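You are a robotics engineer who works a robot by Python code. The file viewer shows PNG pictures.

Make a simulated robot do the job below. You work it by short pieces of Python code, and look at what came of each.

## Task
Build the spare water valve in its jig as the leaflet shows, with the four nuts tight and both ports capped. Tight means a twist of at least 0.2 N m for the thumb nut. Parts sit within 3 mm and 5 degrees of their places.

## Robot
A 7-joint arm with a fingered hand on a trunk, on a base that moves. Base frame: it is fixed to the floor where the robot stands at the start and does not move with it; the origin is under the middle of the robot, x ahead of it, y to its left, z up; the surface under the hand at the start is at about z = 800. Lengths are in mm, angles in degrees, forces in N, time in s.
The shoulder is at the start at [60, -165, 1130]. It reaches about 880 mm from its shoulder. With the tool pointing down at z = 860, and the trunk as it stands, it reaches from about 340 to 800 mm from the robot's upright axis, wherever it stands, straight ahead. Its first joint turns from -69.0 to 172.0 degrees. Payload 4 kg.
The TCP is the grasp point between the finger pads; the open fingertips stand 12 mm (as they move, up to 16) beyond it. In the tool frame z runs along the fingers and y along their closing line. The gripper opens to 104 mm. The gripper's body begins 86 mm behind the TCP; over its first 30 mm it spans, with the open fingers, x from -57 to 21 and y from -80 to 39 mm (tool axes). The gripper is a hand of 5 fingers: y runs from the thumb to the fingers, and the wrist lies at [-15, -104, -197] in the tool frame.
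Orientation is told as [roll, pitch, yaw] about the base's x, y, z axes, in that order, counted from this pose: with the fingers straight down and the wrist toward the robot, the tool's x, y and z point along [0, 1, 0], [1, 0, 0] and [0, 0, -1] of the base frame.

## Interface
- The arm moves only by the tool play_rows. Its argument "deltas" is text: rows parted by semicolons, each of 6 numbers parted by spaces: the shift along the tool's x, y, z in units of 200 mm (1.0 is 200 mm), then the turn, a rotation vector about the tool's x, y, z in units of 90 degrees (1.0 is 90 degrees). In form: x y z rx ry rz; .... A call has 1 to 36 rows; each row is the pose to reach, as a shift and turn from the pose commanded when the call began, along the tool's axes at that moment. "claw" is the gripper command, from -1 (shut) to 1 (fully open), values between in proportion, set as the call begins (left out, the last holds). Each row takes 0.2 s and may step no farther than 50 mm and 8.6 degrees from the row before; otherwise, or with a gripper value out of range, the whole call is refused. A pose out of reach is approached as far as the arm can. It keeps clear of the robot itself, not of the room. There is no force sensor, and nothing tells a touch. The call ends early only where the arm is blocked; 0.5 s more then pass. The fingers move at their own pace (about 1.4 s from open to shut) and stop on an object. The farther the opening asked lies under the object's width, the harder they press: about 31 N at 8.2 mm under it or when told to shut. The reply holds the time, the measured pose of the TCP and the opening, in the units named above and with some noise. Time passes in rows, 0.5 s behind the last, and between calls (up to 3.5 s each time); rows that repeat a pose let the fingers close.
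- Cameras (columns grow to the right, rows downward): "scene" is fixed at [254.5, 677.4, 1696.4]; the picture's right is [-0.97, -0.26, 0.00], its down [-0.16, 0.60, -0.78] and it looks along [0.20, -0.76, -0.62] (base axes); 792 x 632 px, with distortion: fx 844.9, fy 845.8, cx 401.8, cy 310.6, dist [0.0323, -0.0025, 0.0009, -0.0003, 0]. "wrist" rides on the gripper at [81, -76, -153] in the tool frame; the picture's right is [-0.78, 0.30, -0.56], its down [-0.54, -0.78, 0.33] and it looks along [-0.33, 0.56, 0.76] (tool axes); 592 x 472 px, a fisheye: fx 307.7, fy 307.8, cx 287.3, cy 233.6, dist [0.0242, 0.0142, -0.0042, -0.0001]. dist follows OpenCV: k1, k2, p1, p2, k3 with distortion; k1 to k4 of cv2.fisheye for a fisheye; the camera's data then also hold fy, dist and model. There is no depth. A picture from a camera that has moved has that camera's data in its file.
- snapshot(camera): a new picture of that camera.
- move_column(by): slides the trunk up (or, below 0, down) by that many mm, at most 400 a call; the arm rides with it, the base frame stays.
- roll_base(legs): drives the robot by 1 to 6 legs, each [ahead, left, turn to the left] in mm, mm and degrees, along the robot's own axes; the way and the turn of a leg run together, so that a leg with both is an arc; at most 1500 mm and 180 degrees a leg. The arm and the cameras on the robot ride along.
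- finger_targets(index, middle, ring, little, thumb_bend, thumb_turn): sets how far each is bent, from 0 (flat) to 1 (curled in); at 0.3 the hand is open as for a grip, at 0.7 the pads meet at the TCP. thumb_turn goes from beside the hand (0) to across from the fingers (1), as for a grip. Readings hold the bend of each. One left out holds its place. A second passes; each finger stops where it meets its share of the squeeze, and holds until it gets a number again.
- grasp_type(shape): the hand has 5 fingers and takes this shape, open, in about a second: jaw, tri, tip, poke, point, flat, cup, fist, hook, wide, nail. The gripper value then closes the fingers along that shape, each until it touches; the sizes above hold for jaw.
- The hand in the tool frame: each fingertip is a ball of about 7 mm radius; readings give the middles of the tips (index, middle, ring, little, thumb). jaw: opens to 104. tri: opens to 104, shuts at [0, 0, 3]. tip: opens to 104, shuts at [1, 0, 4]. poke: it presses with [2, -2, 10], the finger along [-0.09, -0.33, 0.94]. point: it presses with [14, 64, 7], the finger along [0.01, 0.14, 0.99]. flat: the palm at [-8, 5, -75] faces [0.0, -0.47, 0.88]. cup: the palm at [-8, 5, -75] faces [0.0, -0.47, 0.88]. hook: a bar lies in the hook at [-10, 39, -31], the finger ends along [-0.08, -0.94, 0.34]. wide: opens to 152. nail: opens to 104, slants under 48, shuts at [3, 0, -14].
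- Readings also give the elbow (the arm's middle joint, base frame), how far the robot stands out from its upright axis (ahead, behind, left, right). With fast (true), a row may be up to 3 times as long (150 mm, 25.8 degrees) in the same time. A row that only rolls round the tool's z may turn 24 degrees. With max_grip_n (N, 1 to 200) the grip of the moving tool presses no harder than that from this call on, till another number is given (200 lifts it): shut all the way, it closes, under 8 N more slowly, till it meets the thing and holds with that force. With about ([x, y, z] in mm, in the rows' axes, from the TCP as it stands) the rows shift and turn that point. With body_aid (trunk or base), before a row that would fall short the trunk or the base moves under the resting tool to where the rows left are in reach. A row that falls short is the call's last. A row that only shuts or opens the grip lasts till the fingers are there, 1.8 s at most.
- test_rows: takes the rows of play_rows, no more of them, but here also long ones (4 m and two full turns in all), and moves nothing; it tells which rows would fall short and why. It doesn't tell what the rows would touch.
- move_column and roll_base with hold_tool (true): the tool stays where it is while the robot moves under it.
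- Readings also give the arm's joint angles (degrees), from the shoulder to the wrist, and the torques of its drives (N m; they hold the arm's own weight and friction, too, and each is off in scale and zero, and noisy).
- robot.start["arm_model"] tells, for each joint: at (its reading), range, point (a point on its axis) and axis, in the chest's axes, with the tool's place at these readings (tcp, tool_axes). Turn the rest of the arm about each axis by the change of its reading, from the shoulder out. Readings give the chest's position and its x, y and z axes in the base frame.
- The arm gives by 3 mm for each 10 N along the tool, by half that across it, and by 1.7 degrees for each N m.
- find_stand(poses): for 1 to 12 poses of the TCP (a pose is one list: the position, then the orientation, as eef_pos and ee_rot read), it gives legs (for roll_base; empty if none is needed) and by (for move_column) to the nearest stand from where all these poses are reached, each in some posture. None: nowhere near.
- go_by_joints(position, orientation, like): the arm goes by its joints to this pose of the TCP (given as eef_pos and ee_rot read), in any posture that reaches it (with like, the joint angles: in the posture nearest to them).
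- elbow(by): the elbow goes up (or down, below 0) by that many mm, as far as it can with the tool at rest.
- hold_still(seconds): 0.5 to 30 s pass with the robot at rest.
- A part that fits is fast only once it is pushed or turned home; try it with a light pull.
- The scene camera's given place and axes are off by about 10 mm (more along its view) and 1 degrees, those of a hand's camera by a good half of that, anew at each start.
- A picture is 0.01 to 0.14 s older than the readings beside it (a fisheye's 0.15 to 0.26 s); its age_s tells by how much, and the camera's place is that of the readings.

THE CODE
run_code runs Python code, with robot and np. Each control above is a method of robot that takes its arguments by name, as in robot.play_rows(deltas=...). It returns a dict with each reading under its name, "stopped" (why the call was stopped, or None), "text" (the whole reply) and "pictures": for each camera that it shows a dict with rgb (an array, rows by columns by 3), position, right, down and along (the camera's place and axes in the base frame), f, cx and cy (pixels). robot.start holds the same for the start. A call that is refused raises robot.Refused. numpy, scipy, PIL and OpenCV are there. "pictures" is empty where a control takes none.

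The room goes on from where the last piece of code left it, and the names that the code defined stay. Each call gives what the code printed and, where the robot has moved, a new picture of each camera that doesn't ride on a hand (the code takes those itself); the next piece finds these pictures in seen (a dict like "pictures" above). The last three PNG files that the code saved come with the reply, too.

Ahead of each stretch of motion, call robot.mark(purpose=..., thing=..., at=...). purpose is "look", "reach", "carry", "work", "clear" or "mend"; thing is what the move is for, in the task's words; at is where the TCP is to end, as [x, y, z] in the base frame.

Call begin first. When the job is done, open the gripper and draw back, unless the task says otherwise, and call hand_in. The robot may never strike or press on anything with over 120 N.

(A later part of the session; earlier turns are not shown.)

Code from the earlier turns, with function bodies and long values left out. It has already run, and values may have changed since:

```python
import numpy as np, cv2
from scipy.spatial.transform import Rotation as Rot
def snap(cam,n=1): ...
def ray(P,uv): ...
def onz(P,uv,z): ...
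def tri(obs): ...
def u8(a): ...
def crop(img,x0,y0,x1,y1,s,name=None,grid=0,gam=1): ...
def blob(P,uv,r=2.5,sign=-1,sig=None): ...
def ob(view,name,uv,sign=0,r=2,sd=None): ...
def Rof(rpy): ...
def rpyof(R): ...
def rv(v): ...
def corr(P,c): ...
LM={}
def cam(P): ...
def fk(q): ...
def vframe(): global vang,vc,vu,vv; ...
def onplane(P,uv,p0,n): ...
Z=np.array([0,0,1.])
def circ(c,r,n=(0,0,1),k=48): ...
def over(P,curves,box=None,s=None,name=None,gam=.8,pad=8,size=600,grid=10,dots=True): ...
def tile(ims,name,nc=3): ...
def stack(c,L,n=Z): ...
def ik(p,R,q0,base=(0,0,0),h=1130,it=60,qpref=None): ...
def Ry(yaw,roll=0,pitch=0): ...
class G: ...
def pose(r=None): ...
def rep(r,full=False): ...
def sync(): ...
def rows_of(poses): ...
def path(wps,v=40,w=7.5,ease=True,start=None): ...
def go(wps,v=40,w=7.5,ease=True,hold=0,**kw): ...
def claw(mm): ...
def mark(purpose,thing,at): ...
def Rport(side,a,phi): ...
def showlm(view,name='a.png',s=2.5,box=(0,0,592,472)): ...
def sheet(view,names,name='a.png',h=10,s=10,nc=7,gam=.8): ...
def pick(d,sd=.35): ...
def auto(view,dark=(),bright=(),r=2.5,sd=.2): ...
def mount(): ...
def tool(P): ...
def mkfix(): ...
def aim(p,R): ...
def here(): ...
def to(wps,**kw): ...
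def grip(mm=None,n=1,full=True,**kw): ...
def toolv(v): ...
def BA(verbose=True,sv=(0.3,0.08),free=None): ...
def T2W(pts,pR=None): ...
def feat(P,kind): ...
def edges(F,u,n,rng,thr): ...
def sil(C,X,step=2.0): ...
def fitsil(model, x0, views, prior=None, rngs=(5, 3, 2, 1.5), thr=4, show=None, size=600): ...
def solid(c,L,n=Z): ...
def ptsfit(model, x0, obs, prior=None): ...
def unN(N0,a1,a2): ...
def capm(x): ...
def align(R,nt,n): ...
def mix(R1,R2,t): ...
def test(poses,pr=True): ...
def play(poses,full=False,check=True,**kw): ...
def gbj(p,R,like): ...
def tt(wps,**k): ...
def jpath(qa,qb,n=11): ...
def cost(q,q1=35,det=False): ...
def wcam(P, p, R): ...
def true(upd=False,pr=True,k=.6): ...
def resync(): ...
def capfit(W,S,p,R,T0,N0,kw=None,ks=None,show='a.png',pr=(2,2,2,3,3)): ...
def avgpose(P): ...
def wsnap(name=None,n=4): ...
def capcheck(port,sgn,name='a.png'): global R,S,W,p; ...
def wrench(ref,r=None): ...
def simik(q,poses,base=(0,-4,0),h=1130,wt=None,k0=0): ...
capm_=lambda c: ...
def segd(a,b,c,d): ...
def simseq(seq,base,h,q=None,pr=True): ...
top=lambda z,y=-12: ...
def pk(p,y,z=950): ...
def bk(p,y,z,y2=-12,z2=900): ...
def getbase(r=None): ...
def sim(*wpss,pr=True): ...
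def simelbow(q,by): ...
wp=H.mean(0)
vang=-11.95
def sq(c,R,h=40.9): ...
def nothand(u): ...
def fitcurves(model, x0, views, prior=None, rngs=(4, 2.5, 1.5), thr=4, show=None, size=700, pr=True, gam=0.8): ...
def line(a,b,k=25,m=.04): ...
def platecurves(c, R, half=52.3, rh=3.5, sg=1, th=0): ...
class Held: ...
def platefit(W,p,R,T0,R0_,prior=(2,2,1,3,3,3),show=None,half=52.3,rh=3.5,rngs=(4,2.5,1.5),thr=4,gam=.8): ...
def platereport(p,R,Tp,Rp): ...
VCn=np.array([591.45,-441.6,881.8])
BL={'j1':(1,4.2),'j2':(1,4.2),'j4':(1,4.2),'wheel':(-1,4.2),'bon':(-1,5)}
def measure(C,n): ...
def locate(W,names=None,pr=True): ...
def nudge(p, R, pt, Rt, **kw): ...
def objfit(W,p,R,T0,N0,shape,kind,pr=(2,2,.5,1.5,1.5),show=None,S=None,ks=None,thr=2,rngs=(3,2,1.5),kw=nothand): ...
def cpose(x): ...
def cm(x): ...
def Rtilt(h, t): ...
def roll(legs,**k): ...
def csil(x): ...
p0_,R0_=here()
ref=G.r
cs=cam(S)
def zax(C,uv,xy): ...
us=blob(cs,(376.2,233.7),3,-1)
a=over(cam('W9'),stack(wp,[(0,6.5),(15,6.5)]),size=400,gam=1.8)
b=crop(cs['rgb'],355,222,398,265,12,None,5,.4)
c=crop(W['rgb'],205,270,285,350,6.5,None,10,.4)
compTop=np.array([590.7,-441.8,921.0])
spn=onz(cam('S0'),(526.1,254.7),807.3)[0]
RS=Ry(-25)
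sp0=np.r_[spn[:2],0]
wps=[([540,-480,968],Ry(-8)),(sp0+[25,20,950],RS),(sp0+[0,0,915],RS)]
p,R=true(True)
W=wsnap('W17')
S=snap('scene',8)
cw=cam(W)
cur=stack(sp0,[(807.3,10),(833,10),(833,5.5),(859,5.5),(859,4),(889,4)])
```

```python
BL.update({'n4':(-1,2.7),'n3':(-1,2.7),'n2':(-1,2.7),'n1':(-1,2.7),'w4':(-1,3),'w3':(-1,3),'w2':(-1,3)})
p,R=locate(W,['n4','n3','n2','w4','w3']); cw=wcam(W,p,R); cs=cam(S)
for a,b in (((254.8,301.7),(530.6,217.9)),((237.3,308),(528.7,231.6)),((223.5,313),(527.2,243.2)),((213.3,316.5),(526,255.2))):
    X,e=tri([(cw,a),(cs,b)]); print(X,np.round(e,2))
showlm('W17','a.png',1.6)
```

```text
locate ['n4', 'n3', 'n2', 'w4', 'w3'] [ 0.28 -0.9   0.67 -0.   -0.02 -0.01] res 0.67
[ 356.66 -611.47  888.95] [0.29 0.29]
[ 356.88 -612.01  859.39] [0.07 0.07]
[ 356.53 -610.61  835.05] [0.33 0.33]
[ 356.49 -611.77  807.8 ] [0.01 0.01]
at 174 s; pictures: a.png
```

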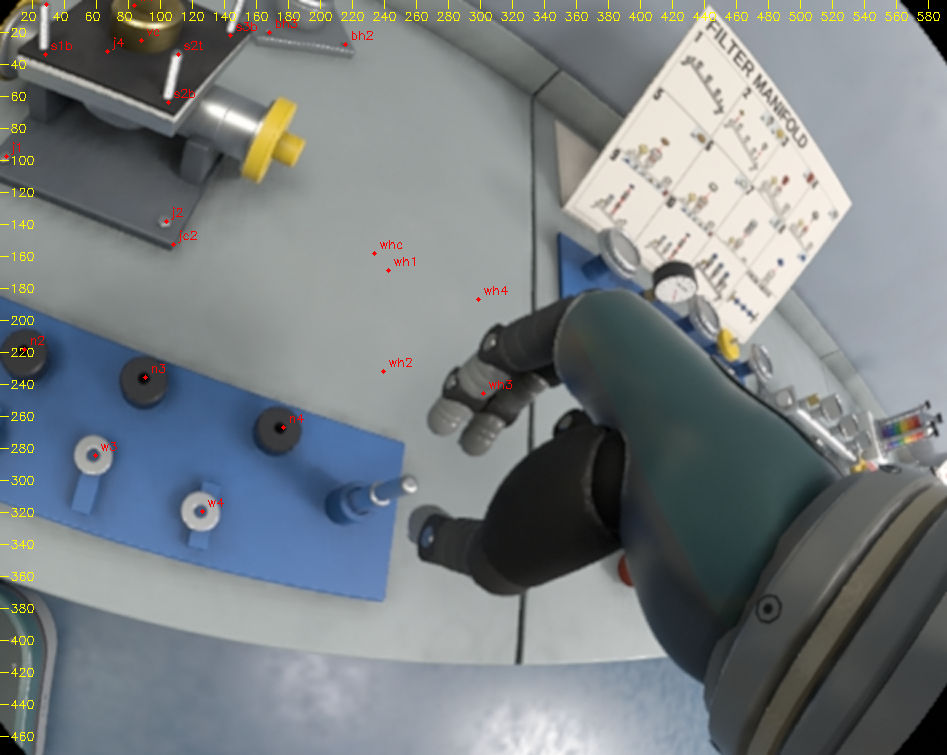

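```python
sp0=np.array([356.7,-611.7,0]); G.op=p-G.cp; G.oR=R@G.cR.T
gS=sp0+[0,0,855.3]-RS@[0,1.5,0]
to([(gS+[0,0,36],RS),(gS,RS)],v=15,hold=3,claw=claw(24)); true(True)
grip(3,n=1,max_grip_n=7); play([(G.cp,G.cR)]*2,True); p,R=true(True)
Ts=R.T@(sp0+[0,0,859.4]-p); Ns=R.T@Z; print(Ts)
spL=[(-52,5.5),(-25,5.5),(0,5.5),(29.6,4)]
W=wsnap(); a=over(wcam(W,p,R),stack(p+R@Ts,spL,R@Ns),size=500)
ft=np.array(G.r['fingertips'])
if ft[0,1]-ft[4,1]>15:
    mark('carry','spindle',compTop+[0,0,35]); p0_,R0_=here()
    to([(p0_+[0,0,42],R0_)],v=8,hold=3,full=True); p,R=true(True)
W=wsnap(); S=snap('scene',10); cur=stack(p+R@Ts,spL,R@Ns)
tile([a,over(wcam(W,p,R),cur,size=500),over(cam(S),cur,size=500)],'a.png')
```

```text
t 176.1 pos [354.7, -610.9, 853.6] rot [-0.1, 0.3, -24.9] w 23.5 | meas-cmd [-0.6  1.1  1.1] [ 0.2  0.1 -0.1] | q [39, 114, -70, 125, 51, -28, 58] 
  true [ 354.8 -610.6  853.2] [ -0.1   0.2 -24.9] defl [-0.6  0.5 -2.1] [0.  0.2 0.1]
t 177.6 pos [354.8, -611.0, 853.4] rot [-0.1, 0.3, -24.9] w 5.0 | meas-cmd [-0.5  1.   0.9] [ 0.2  0.1 -0.1] | q [39, 114, -70, 125, 51, -28, 58] 
   tips [[8.6, 6.5, 4.4], [-8.8, 7.9, 3.8], [-23.7, -7.2, -60.1], [-35.4, -7.9, -66.3], [0.4, -10.7, 1.7]] bend [0.69, 0.69, 0.98, 0.99, 0.67, 1.0] tq [3.28, 12.12, 6.6, -0.11, -0.36, 0.21, -0.07]
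t 178.3 pos [354.8, -611.0, 853.5] rot [-0.1, 0.2, -24.9] w 4.9 | meas-cmd [-0.5  1.   1. ] [ 0.2 -0.  -0.1] | q [39, 114, -70, 125, 51, -28, 58] 
   tips [[8.6, 6.5, 4.4], [-8.8, 7.9, 3.8], [-24.2, -6.8, -63.5], [-36.9, -7.2, -69.4], [0.4, -10.7, 1.7]] bend [0.7, 0.69, 1.0, 1.0, 0.67, 1.0] tq [2.75, 12.14, 6.5, -0.08, -0.33, 0.29, -0.02]
  true [ 354.9 -610.7  853.1] [ -0.1   0.2 -24.9] defl [-0.1  0.1 -1. ] [-0.  0.  0.]
[-0.2   2.07 -6.33]
t 180.4 pos [354.7, -610.8, 894.0] rot [-0.1, 0.3, -24.9] w 4.9 | meas-cmd [-0.6  1.2 -0.5] [ 0.2  0.1 -0.1] | q [36, 119, -63, 127, 63, -29, 51] 
   tips [[8.6, 6.5, 4.4], [-8.8, 7.9, 3.8], [-24.8, -3.2, -66.1], [-37.0, -5.5, -71.2], [0.4, -10.7, 1.7]] bend [0.7, 0.69, 1.0, 1.0, 0.67, 1.0] tq [2.26, 11.61, 6.58, -0.77, -0.32, 0.4, 0.0]
  true [ 354.  -610.6  894.5] [ -0.1   0.2 -24.9] defl [-0.9  0.1 -0.9] [-0.   0.1  0. ]
at 180 s; pictures: scene, a.png
```

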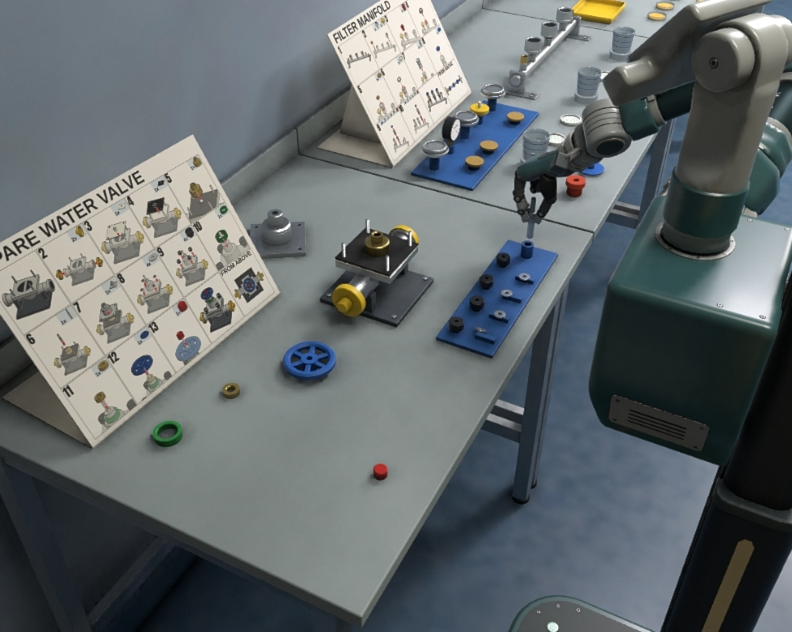

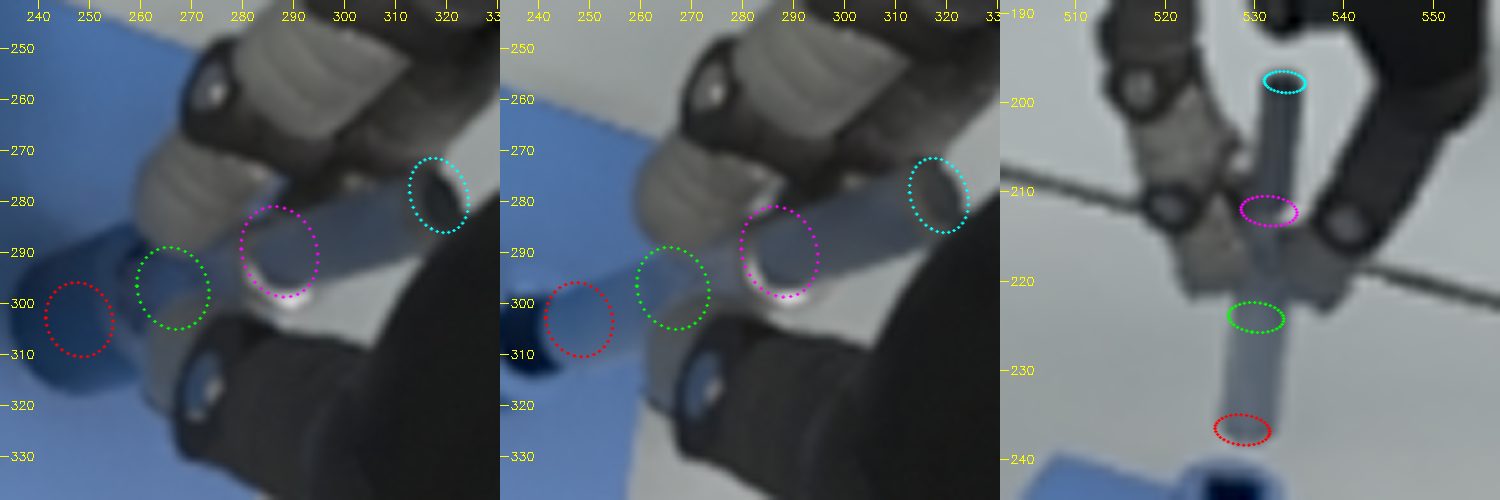

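```python
def spfit(W,S,p,R,T0,N0,wb,wt,sb,st,ws=None):
    cw=wcam(W,p,R);cs=cam(S)
    def m(x):
        c=p+R@(T0+x[:3]);n=R@unN(N0,x[3],x[4]);return [(c-52*n)[None],(c+29.6*n)[None],c[None]]
    o=[(C,j,[u]) for C,j,u in ((cw,0,wb),(cw,1,wt),(cs,0,sb),(cs,1,st),(cw,2,ws)) if u is not None]
    x=ptsfit(m,np.zeros(5),o,prior=[2,2,.7,3,3]); return T0+x[:3],unN(N0,x[3],x[4])
Ts,Ns=spfit(W,S,p,R,Ts,Ns,(247.2,304.3),(318.8,279.5),(529.4,236.5),(533.2,197.7),(287.8,291.7)); print(Ts,Ns)
Rt=align(Ry(0),Ns,Z); pt=compTop+[0,0,5+52]-Rt@Ts; print(pt)
p0_,R0_=here()
wps=[(p0_+[20,15,40],R0_),([500,-510,990],mix(R0_,Rt,.6)),(pt+[-8,-6,14],Rt),(pt,Rt)]
sim(wps,[(pt-[0,0,25],Rt)])
to(wps,v=28,hold=4,full=True); true()
W=wsnap('W18'); p,R=locate(W,['j1','j2','j4','wheel','bon']); S=snap('scene',12)
cur=stack(p+R@Ts,spL,R@Ns)+[circ(compTop,6.3)]
tile([over(wcam(W,p,R),cur,size=750,gam=.7,pad=10),over(cam(S),cur,size=750,gam=.7,pad=3)],'a.png')
```

```text
ptsfit [-0.17 -0.78 -0.13  0.29  0.62] rms 0.46
[-0.36  1.29 -6.46] [-0.01  0.01 -1.  ]
[ 589.46 -441.48  971.53]
  0      [50, 55, -32, 111, 59, -85, 25] margin j4 17  elbz 1020 sp 184
  1      [46, 56, -32, 111, 57, -82, 25] margin j4 33  elbz 1011 sp 180
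t 184.1 pos [591.5, -441.8, 970.1] rot [-0.5, -0.5, 0.3] w 4.9 | meas-cmd [ 1.1  1.  -1. ] [ 0.  -0.1  0.1] | q [52, 55, -33, 112, 59, -86, 26] 
   tips [[8.6, 6.5, 4.4], [-8.8, 7.9, 3.8], [-24.8, -3.2, -66.1], [-37.0, -5.5, -71.2], [0.6, -9.6, 2.1]] bend [0.7, 0.69, 1.0, 1.0, 0.67, 1.0] tq [13.25, 7.36, 7.23, 2.01, -0.37, 0.63, 0.02]
  true [ 591.4 -441.8  970.6] [-0.6 -0.5  0.3] defl [ 1.9 -0.3 -0.9] [-0.2 -0.1  0.3]
  locate ['j1', 'j2', 'j4', 'wheel'] [ 0.29 -0.28  0.43 -0.   -0.02 -0.01] res 0.20
at 184 s; pictures: scene, a.png
```

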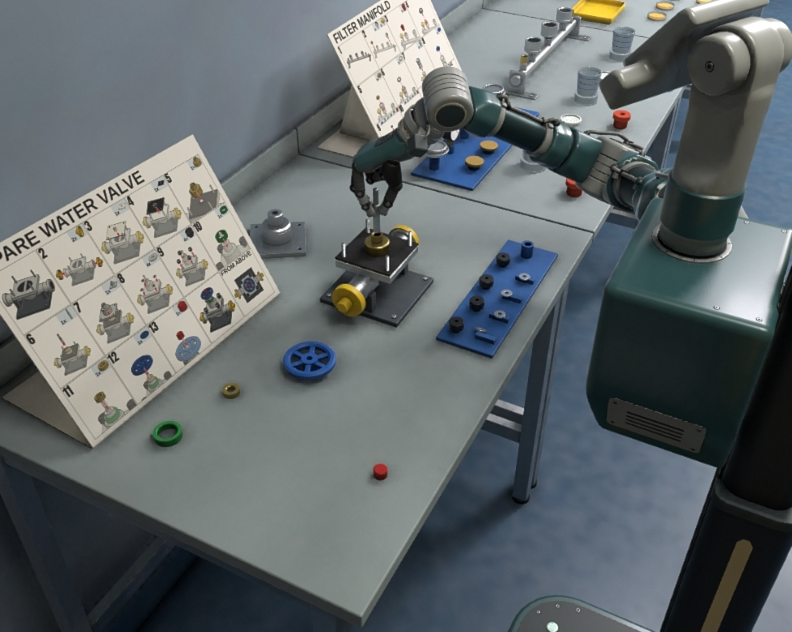

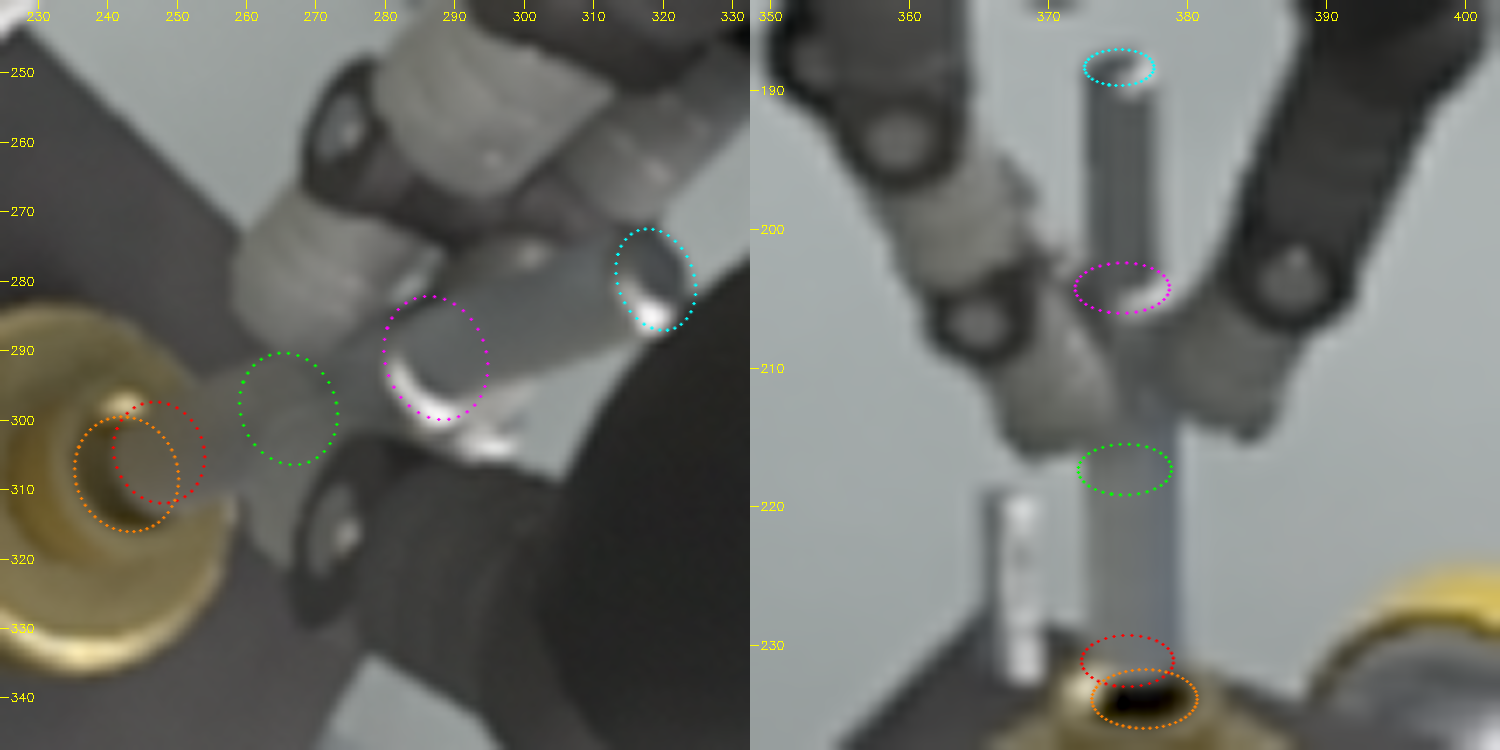

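```python
d=p+R@(Ts-52*Ns)-compTop; print(d)
G.op=p-G.cp; G.oR=R@G.cR.T; p0_,R0_=here(); ref=G.r
c=np.array([-(d[0]-.4),-d[1],0])
to([(p0_+c+[0,0,-1.5],R0_)],v=2,hold=1)
to([(p0_+c+[0,0,-13],R0_)],v=3,hold=1); true(); print(wrench(ref))
W=wsnap(); p,R=tool(W); S=snap('scene',8); cur=stack(p+R@Ts,spL,R@Ns)
tile([over(wcam(W,p,R),cur,size=500,gam=.7,pad=10),over(cam(S),cur,size=500,gam=.7,pad=3)],'a.png')
```

```text
[ 2.29 -0.76  4.5 ]
t 184.8 pos [588.9, -441.7, 969.1] rot [-0.5, -0.6, 0.2] w 4.9 | meas-cmd [ 0.4  0.3 -0.5] [ 0.  -0.2  0. ] | q [51, 56, -33, 112, 59, -86, 26] 
t 186.7 pos [588.6, -441.4, 957.8] rot [-0.5, -0.6, 0.2] w 4.4 | meas-cmd [ 0.1  0.6 -0.3] [ 0.  -0.2  0. ] | q [49, 56, -33, 112, 58, -84, 26] 
  true [ 588.3 -441.4  958.3] [-0.5 -0.5  0.2] defl [-1.5 -0.1  0.3] [ 0.   0.  -0.1]
(array([-0.4,  0.1,  0. ]), array([-0.  , -0.01,  0.03]))
at 187 s; pictures: scene, a.png
```

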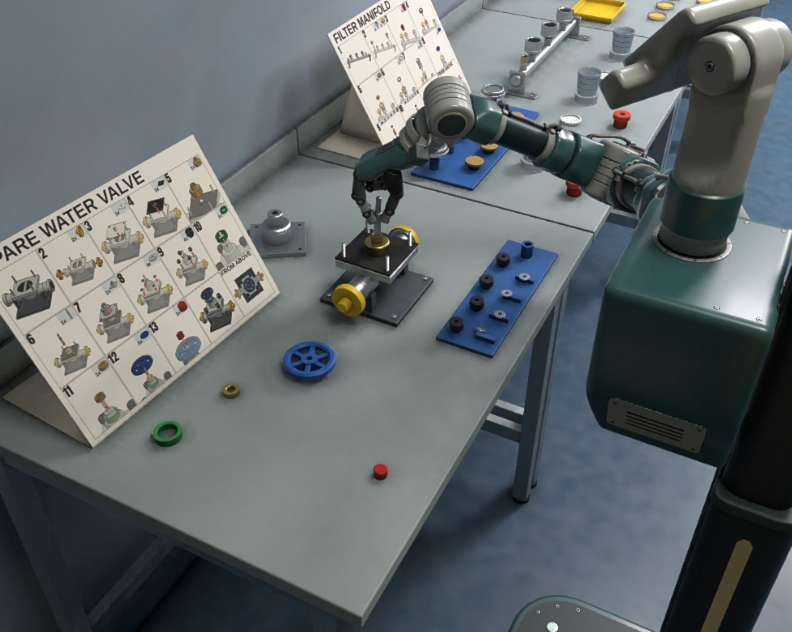

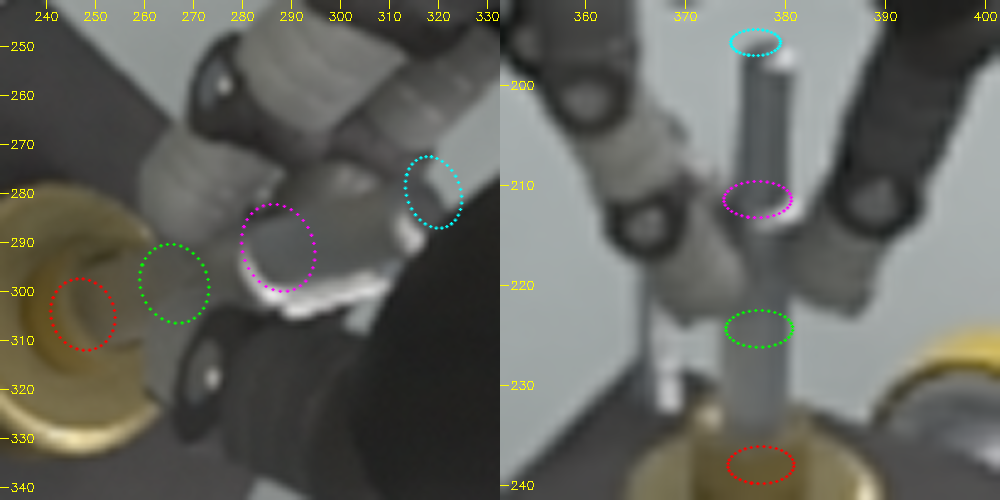

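```python
c2=c+[1.7,-1.2,0]
to([(p0_+c2+[0,0,-15],R0_),(p0_+c2+[0,0,-23],R0_)],v=2.5,hold=2); true(); print(wrench(ref))
W=wsnap(); p,R=tool(W); S=snap('scene',8); cur=stack(p+R@Ts,spL,R@Ns)
tile([over(wcam(W,p,R),cur,size=500,gam=.7,pad=14),over(cam(S),cur,size=500,gam=.7,pad=3)],'a.png')
```

```text
t 188.8 pos [590.0, -442.6, 950.4] rot [-0.7, -0.7, 0.1] w 5.0 | meas-cmd [-0.2  0.6  2.3] [-0.2 -0.3 -0.1] | q [48, 56, -33, 112, 57, -83, 26] 
  true [ 590.7 -442.6  950.4] [-0.6 -0.8  0.1] defl [-0.8 -0.   2.4] [-0.1 -0.2 -0.1]
(array([ 0.1, -0.6, -4.5]), array([-0.04, -0.03, -0.01]))
at 189 s; pictures: scene, a.png
```

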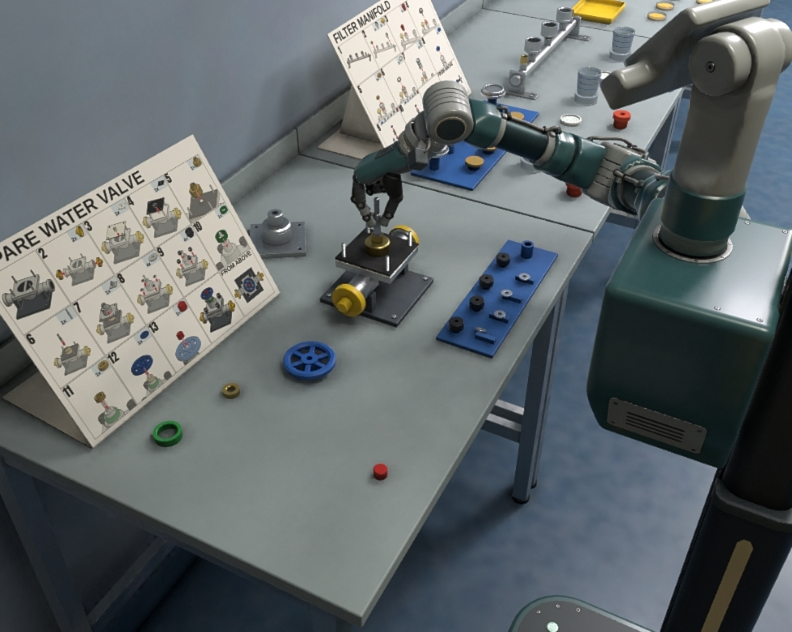

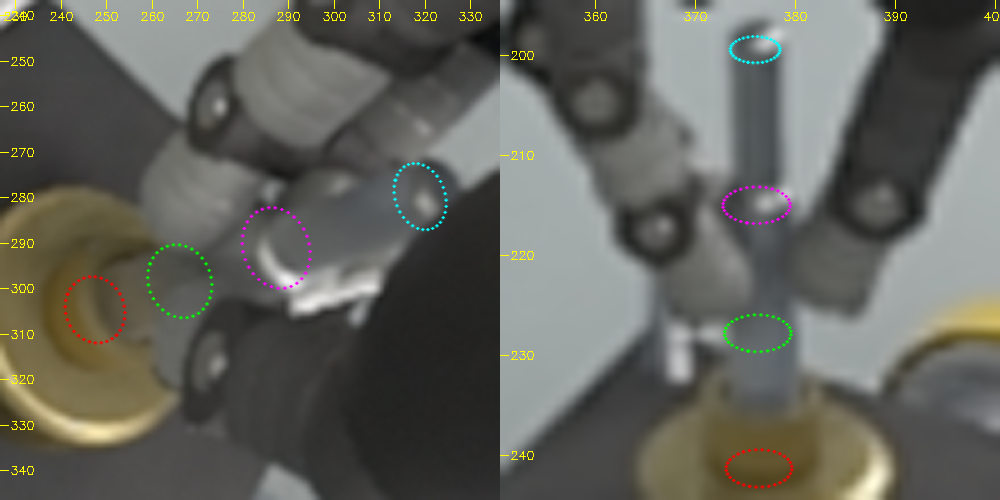

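```python
mark('clear','spindle',p0_+[0,0,45])
c3=c2+[.6,0,0]
to([(p0_+c3+[0,0,-20.5],R0_)],claw=claw(30),hold=2)
to([(p0_+c3+[0,0,48],R0_)],v=20,hold=2); true(True)
W=wsnap('W19'); p,R=locate(W,['j1','j2','j4','wheel','bon']); S=snap('scene',12)
cur=stack(np.r_[VCn[:2],959],spL[1:])+[circ(compTop,6.3)]
tile([over(wcam(W,p,R),cur,size=650,gam=.7,pad=10),over(cam(S),cur,size=650,gam=.7,pad=3)],'a.png')
bon=np.array([815.3,-538.2,0]); 
for yp in (-20,-30):
    sim([([700,-500,1020],Ry(yp/2)),(bon+[0,0,920],Ry(yp)),(bon+[0,0,835],Ry(yp))],[(bon+[0,0,900],Ry(yp)),([740,-510,1030],Ry(yp+20)),top(1045,yp+57)],[top(922,yp+57)])
```

```text
t 189.9 pos [590.2, -442.8, 950.5] rot [-0.5, -0.5, 0.0] w 25.4 | meas-cmd [-0.6  0.4 -0.1] [ 0.  -0.1 -0.2] | q [49, 56, -33, 112, 57, -83, 26] 
t 191.7 pos [590.6, -443.5, 1018.5] rot [-0.5, -0.5, 0.0] w 29.5 | meas-cmd [-0.2 -0.3 -0.6] [ 0.  -0.1 -0.2] | q [58, 54, -32, 110, 62, -92, 26] 
  true [ 590.1 -443.4 1018.7] [-0.5 -0.5  0.1] defl [-2.  -0.9 -0.3] [ 0.1  0.  -0.1]
  locate ['j1', 'j2', 'j4', 'wheel'] [ 0.06 -0.01  0.23 -0.   -0.01  0.02] res 0.50
  0      [69, 22, -44, 32, 41, -56, 12] margin j6 24  elbz 1034 sp 174
  1      [62, 51, -27, 95, 84, -94, -16] margin j6 21  elbz 1043 sp 178
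  2      [44, 53, -27, 99, 80, -80, -21] margin j6 26  elbz 995 sp 157
  0      [69, 21, -46, 33, 34, -58, 27] margin j6 23  elbz 1033 sp 174
  1      [61, 52, -28, 100, 79, -92, -5] margin j6 23  elbz 1044 sp 178
  2      [43, 55, -28, 103, 74, -77, -9] margin j6 28  elbz 997 sp 163
at 192 s; pictures: scene, a.png
```

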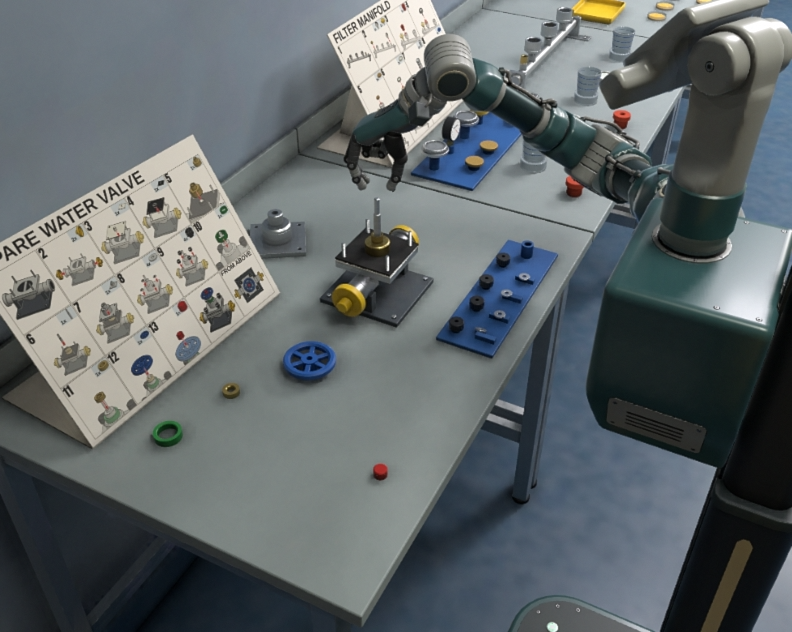

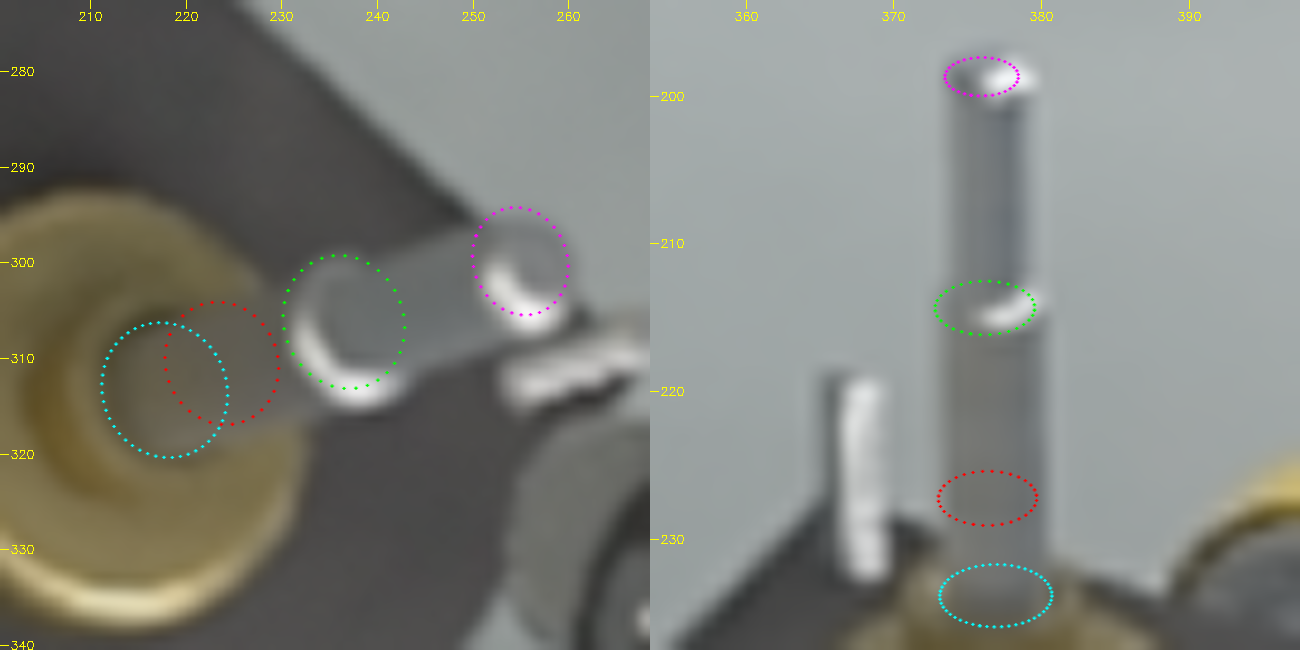

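```python
spTop=np.array([590.7,-441.9,988.6])
lf3,e=tri([(cam('S0'),(192.5,134)),(cam('W0'),(358.7,38))]); print(lf3,e)
def leafdist(X):
    o=LM['lf1'];a=LM['lf2']-o;b=lf3-o;X=np.atleast_2d(X);s=np.clip((X-o)@a/(a@a),0,1);t=np.clip((X-o)@b/(b@b),0,1);return np.linalg.norm(X-o-s[:,None]*a-t[:,None]*b,axis=1)
HP=np.array([[81,-76,-153],[95,-88,-180],[24,60,-35],[24,45,-90],[24,-45,-20],[15,55,5],[-58,40,-60],[-15,-104,-197],[30,-60,-150]])
def clear(wps,start=None,extra=None):
    ps=path(wps,v=15,w=4,ease=False,start=start or here()); H=HP if extra is None else np.vstack([HP,extra]); D=np.array([leafdist(p+H@R.T) for p,R in ps]); print('leaflet clearance',np.round(D.min(0)).tolist())
RBo=Ry(-25)
wps=[([700,-510,1010],Ry(-14)),(bon+[-15,0,935],RBo),(bon+[0,0,890],RBo)]
clear(wps+[(bon+[0,0,835],RBo)])
mark('reach','bonnet',bon+[0,0,834])
to(wps,v=35,hold=4,claw=claw(68),full=True); p,R=true(True)
W=wsnap('W20'); S=snap('scene',8)
Tb,Rb_=platefit(W,p,R,R.T@(bon+[0,0,809]-p),R.T@rv([0,0,21]),prior=(2,2,.5,.2,.2,2),half=52.1,thr=2); cb=p+R@Tb; print(cb,Rot.from_matrix(R@Rb_).as_euler('xyz',degrees=True))
bonL=[(0,26),(27,26),(33,22),(33,14),(56.5,14),(56.5,6)]
over(cam(W),[a for a,b in platecurves(cb,R@Rb_,52.1)]+stack(cb,bonL),size=900,name='a.png',gam=.9);
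```

```text
[ 895.05 -429.55 1064.5 ] [np.float64(0.5583740021444052), np.float64(0.5583740021445499)]
leaflet clearance [66.0, 80.0, 112.0, 113.0, 96.0, 119.0, 194.0, 170.0, 100.0]
t 194.6 pos [814.6, -540.5, 889.0] rot [-0.1, -0.1, -25.2] w 67.5 | meas-cmd [-0.6 -2.1 -1.3] [-0.2 -0.2 -0.2] | q [72, 23, -43, 40, 35, -65, 21] 
   tips [[7.9, 40.7, 4.4], [-8.8, 41.1, 3.8], [-25.3, -6.9, -56.7], [-36.8, -7.9, -62.6], [-0.3, -42.0, 2.4]] bend [0.44, 0.44, 0.95, 0.96, 0.44, 1.0] tq [21.48, 2.57, 4.22, 5.38, -0.25, 0.54, -0.02]
  true [ 814.7 -539.7  889.2] [ -0.1  -0.1 -25.1] defl [-0.6 -1.5 -0.8] [-0.2 -0.  -0.1]
  fit [-0.69  1.65 -0.06  0.11  0.06 -0.53 -0.02] [(25, 0.1), (15, 0.13), (2, 0.62), (24, 0.07), (20, 0.17), (20, 0.13), (20, 0.45)]
[ 816.5  -539.53  809.06] [ 0.12  0.04 21.53]
at 195 s; pictures: scene, a.png
```

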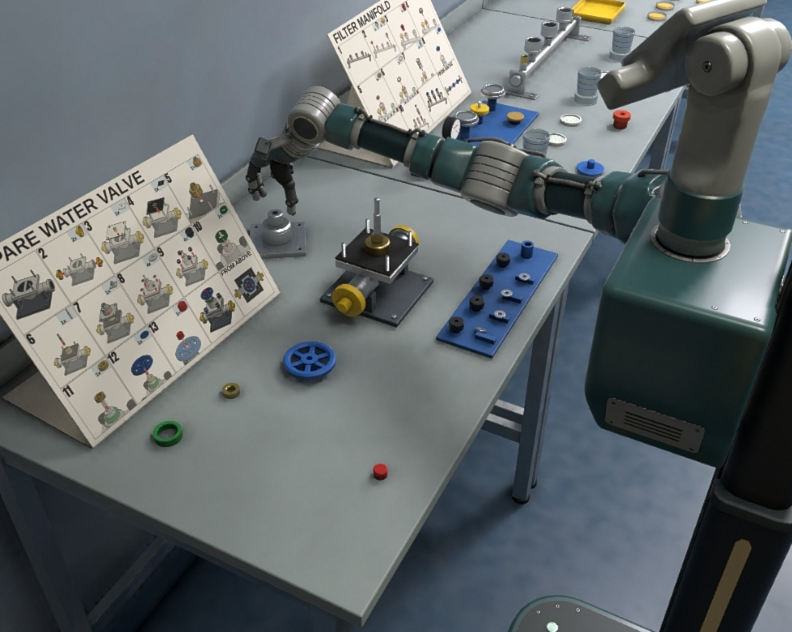

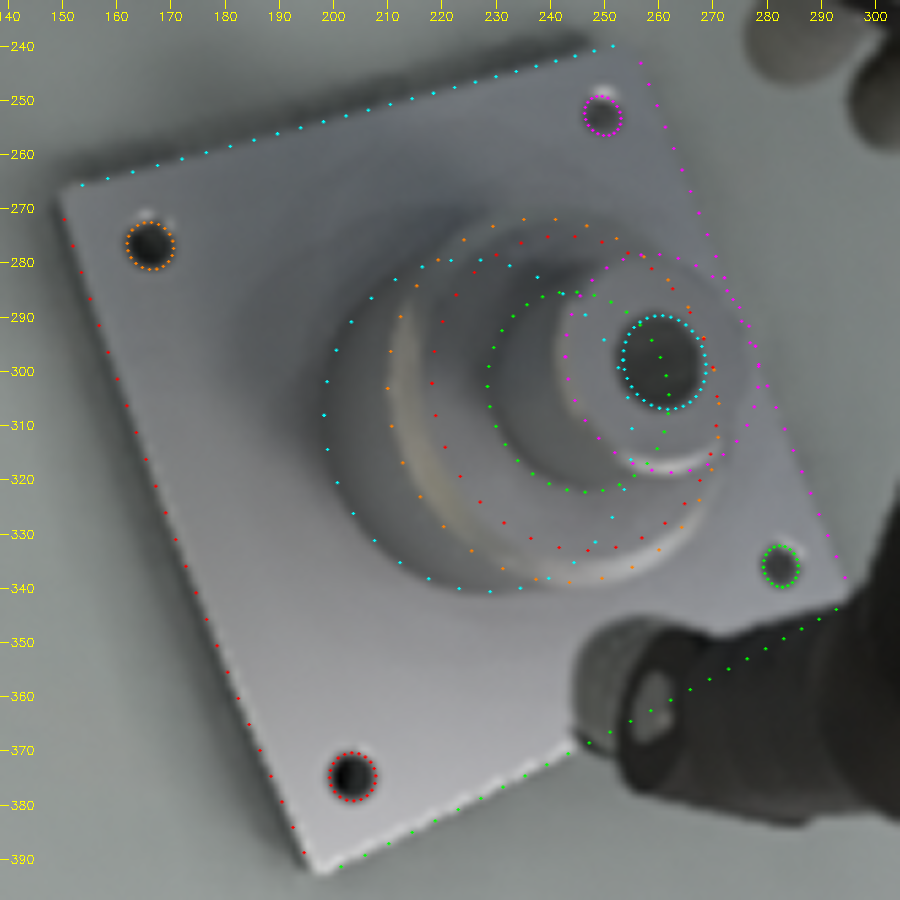

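```python
G.op=p-G.cp; G.oR=R@G.cR.T
gBo=np.r_[cb[:2],831.3]
to([(gBo,RBo)],v=15,hold=3,claw=claw(63)); true(True)
grip(36,n=1,max_grip_n=7); play([(G.cp,G.cR)]*4,True,max_grip_n=200); p,R=true(True); ref=G.r
W=wsnap(); Tb,Rb_=platefit(W,p,R,R.T@(cb-p),R.T@rv([0,0,21.5]),prior=(2,2,.5,.3,.3,2),half=52.1,thr=2); print(Tb)
mark('carry','bonnet',VCn+[0,0,37]); p0_,R0_=here()
to([(p0_+[0,0,18],R0_)],v=4,hold=3,full=True); p,R=true(); print(wrench(ref))
W=wsnap(); Tb,Rb_=platefit(W,p,R,Tb,Rb_,prior=(2,2,2,3,3,2),half=52.1,thr=2,show='a.png'); print(Tb,p+R@Tb,Rot.from_matrix(R@Rb_).as_euler('xyz',degrees=True))
```

```text
t 197.3 pos [817.2, -538.8, 832.6] rot [-0.1, -0.1, -25.2] w 62.6 | meas-cmd [ 0.2 -0.6  0.2] [-0.3 -0.2 -0.3] | q [69, 21, -43, 33, 34, -57, 20] 
  true [ 817.2 -538.3  831.7] [ -0.1  -0.1 -25.1] defl [0.7 1.2 0.4] [-0.1 -0.  -0.1]
t 198.4 pos [818.2, -538.4, 832.7] rot [-0.1, -0.1, -25.2] w 46.4 | meas-cmd [ 1.2 -0.2  0.3] [-0.3 -0.2 -0.3] | q [69, 21, -43, 34, 34, -58, 20] 
   tips [[9.1, 30.8, 4.1], [-8.9, 31.3, 4.2], [-24.7, -7.1, -59.7], [-35.2, -6.7, -64.9], [-0.2, -32.2, 2.4]] bend [0.51, 0.52, 0.98, 0.99, 0.52, 1.0] tq [22.1, 2.43, 3.75, 5.25, -0.18, 0.82, -0.03]
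t 199.7 pos [817.9, -538.8, 832.6] rot [-0.1, 0.2, -25.0] w 40.4 | meas-cmd [ 0.9 -0.6  0.2] [-0.2  0.1 -0.1] | q [69, 21, -42, 33, 35, -58, 19] 
   tips [[9.3, 30.8, 4.0], [-8.5, 30.2, 4.8], [-24.8, -4.9, -64.6], [-36.7, -5.9, -69.9], [1.4, -30.6, 2.4]] bend [0.52, 0.53, 1.0, 1.0, 0.55, 1.0] tq [21.2, 1.51, 3.59, 6.02, 0.01, 0.96, 0.02]
  true [ 816.9 -539.2  832.3] [ -0.1   0.2 -25. ] defl [-0.  -0.4  0.7] [0.1 0.2 0.1]
  fit [ 0.71  0.27 -0.84  0.08  0.1  -0.34 -0.06] [(25, 0.07), (12, 0.12), (24, 0.08), (20, 0.11), (20, 0.14)]
[ 0.27  0.1  22.38]
t 201.6 pos [815.3, -538.8, 849.6] rot [-0.2, 0.2, -24.7] w 41.1 | meas-cmd [-1.7 -0.6 -0.8] [-0.3  0.1  0.2] | q [70, 22, -45, 36, 36, -60, 21] 
   tips [[9.3, 30.8, 4.0], [-8.5, 30.2, 4.8], [-24.8, -4.9, -64.6], [-36.7, -5.9, -69.9], [-0.6, -30.5, 2.3]] bend [0.52, 0.53, 1.0, 1.0, 0.55, 1.0] tq [27.15, 3.52, 5.16, 7.62, -0.35, 1.48, 0.09]
  true [ 815.6 -538.2  850. ] [ -0.1   0.2 -24.8] defl [-1.3  0.8 -0. ] [0.  0.1 0.3]
(array([-1.8, -1.1,  8.7]), array([ 0.04, -0.01, -0.05]))
  fit [ 0.67 -0.25  0.47  0.03  0.66 -1.39 -0.1 ] [(25, 0.1), (13, 0.1), (24, 0.06), (20, 0.15), (20, 0.36)]
[ 0.94 -0.14 22.85] [ 815.75 -537.35  827.12] [ 0.6  -0.42 23.45]
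at 202 s; pictures: scene, a.png
```

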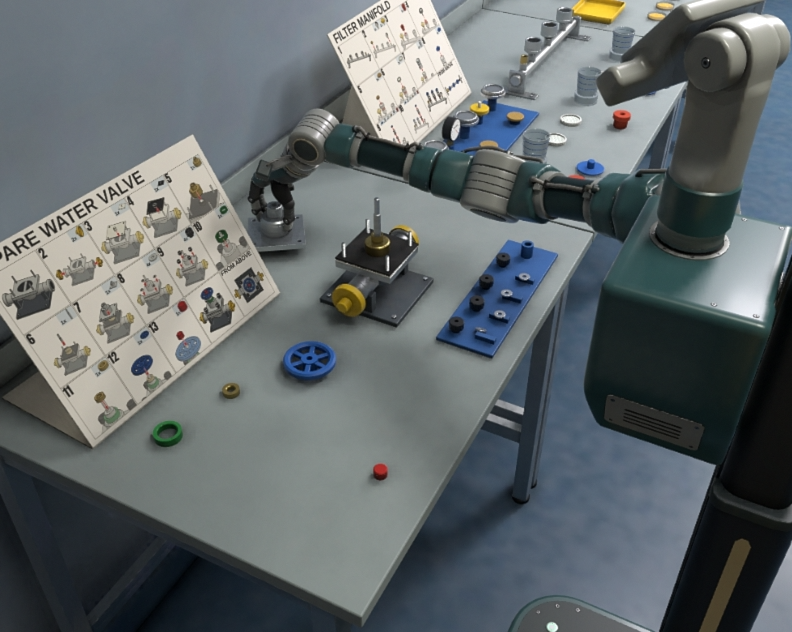

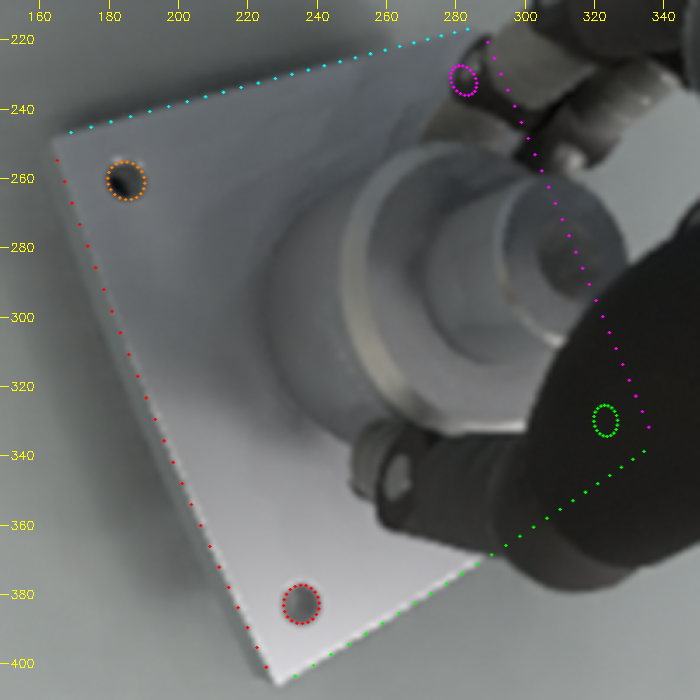

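```python
to([(p0_+[-3,0,30],R0_)],v=3,hold=3,full=True,claw=claw(27)); p,R=true()
W=wsnap(); Tb,Rb_=platefit(W,p,R,Tb,Rb_,prior=(2,2,2,3,3,2),half=52.1,thr=2); print(Tb,p+R@Tb,Rot.from_matrix(R@Rb_).as_euler('xyz',degrees=True))
RV2=rv([0,0,vang+90]); Rt=RV2@Rb_.T; pt=np.r_[spTop[:2],1004]-Rt@Tb; print(pt,rpyof(Rt))
wps=[(p0_+[-25,-5,110],R0_),([715,-500,1030],mix(R0_,Rt,.45)),(pt+[25,-10,10],mix(R0_,Rt,.92)),(pt,Rt)]
clear(wps,extra=sq(Tb,Rb_,52)); sim(wps,[(pt-[0,0,108],Rt)])
for p_,R_ in path(wps,v=25,w=5,start=here()): 
    c=p_+R_@Tb
    if np.linalg.norm(c[:2]-spTop[:2])<140: print(np.round(c),end='')
```

```text
t 203.5 pos [813.7, -537.9, 861.6] rot [-0.2, 0.1, -24.7] w 37.5 | meas-cmd [-0.3  0.3 -0.8] [-0.3  0.   0.2] | q [70, 23, -45, 39, 36, -62, 22] 
   tips [[9.0, 28.7, 3.6], [-7.6, 28.1, 4.0], [-24.8, -4.9, -64.6], [-36.7, -5.9, -69.9], [-0.6, -30.5, 2.3]] bend [0.53, 0.53, 1.0, 1.0, 0.55, 1.0] tq [27.44, 2.7, 5.59, 7.26, -0.44, 1.43, 0.08]
  true [ 813.8 -537.5  861.9] [ -0.2   0.1 -24.7] defl [-0.1  1.6 -0.1] [-0.1  0.1  0.3]
  fit [ 0.32 -0.63  0.09 -0.05 -0.11  0.22 -0.11] [(25, 0.12), (13, 0.11), (24, 0.08), (20, 0.17), (20, 0.19)]
[ 1.26 -0.78 22.94] [ 813.54 -536.05  838.98] [ 0.38 -0.4  23.26]
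[ 591.88 -442.33 1026.95] [-0.74  0.08 30.05]
leaflet clearance [89.0, 104.0, 102.0, 116.0, 99.0, 106.0, 188.0, 189.0, 116.0, 61.0, 121.0, 203.0, 103.0]
  0      [58, 53, -28, 100, 80, -90, -9] margin j6 25  elbz 1039 sp 178
  1      [43, 55, -29, 102, 76, -76, -13] margin j6 30  elbz 1000 sp 163
[ 710. -497. 1007.][ 691. -488. 1009.][ 673. -479. 1010.][ 654. -470. 1011.][ 635. -461. 1013.][ 616. -452. 1014.][ 598. -445. 1007.][ 591. -442. 1004.]
at 204 s; pictures: scene
```

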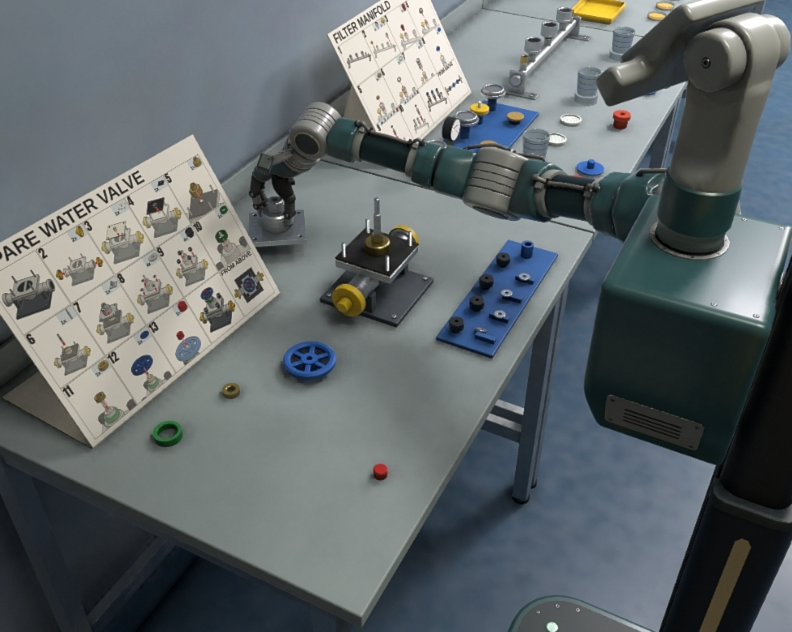

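```python
b,h=getbase(); pts=fk(G.r['joint angles'])[2]@rv([0,0,b[2]]).T+[b[0],b[1],h]; print('forearm to spindle',segd(pts[3],pts[5],VCn,spTop))
wps=[(p0_+[-25,-5,110],R0_),([715,-500,1034],mix(R0_,Rt,.45)),(pt+[25,-10,12],mix(R0_,Rt,.92)),(pt+[0,0,4],Rt),(pt-[0,0,28],Rt)]
to(wps,v=22,w=5,hold=4,full=True); true()
W=wsnap('W21'); p,R=locate(W,['j1','j2','j4','wheel']); S=snap('scene',10)
Tb,Rb_=platefit(W,p,R,Tb,Rb_,prior=(1,1,1,2,2,2),half=52.1,thr=2,show='b.png'); RZ=rv([0,0,-90]); print(Tb); platereport(p,R,Tb,Rb_@RZ)
c=p+R@Tb; cur=[a for a,b in platecurves(c,R@Rb_,52.1)]+stack(c,bonL[-2:],(R@Rb_)[:,2])+stack(np.r_[spTop[:2],930],[(0,5.5)])
over(cam(S),cur,size=800,name='a.png');
```

```text
forearm to spindle 78.9213073005319
t 208.8 pos [591.9, -441.5, 998.8] rot [-0.8, -0.1, 30.1] w 36.9 | meas-cmd [-0.   0.  -0.6] [-0.2 -0.2 -0.1] | q [55, 53, -28, 102, 78, -87, -9] 
   tips [[7.8, 28.8, 4.6], [-8.7, 27.9, 4.0], [-24.8, -4.9, -64.6], [-36.7, -5.9, -69.9], [-0.6, -30.5, 2.3]] bend [0.53, 0.54, 1.0, 1.0, 0.55, 1.0] tq [18.55, 6.18, 9.88, 2.83, 0.34, 1.63, 0.05]
  true [ 591.1 -441.7  999.6] [-0.8 -0.1 30.1] defl [-0.7  0.6  0.6] [ 0.1 -0.2  0. ]
  locate ['j1', 'j2', 'j4', 'wheel'] [-0.31  0.9  -0.12  0.05  0.01  0.  ] res 1.01
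  fit [ 0.3   0.09  1.39  0.25  0.36 -0.05 -0.21] [(25, 0.05), (13, 0.27), (23, 0.15), (20, 0.16), (20, 0.15)]
[ 1.56 -0.68 24.33]
plate [ 589.65 -440.02  975.13] [  0.24   0.29 -11.86]
[[-1.9, 1.7, 93.3], [-1.9, 1.5, 93.7], [-1.7, 1.5, 93.4], [-1.7, 1.6, 92.9]]
at 209 s; pictures: scene, b.png, a.png
```

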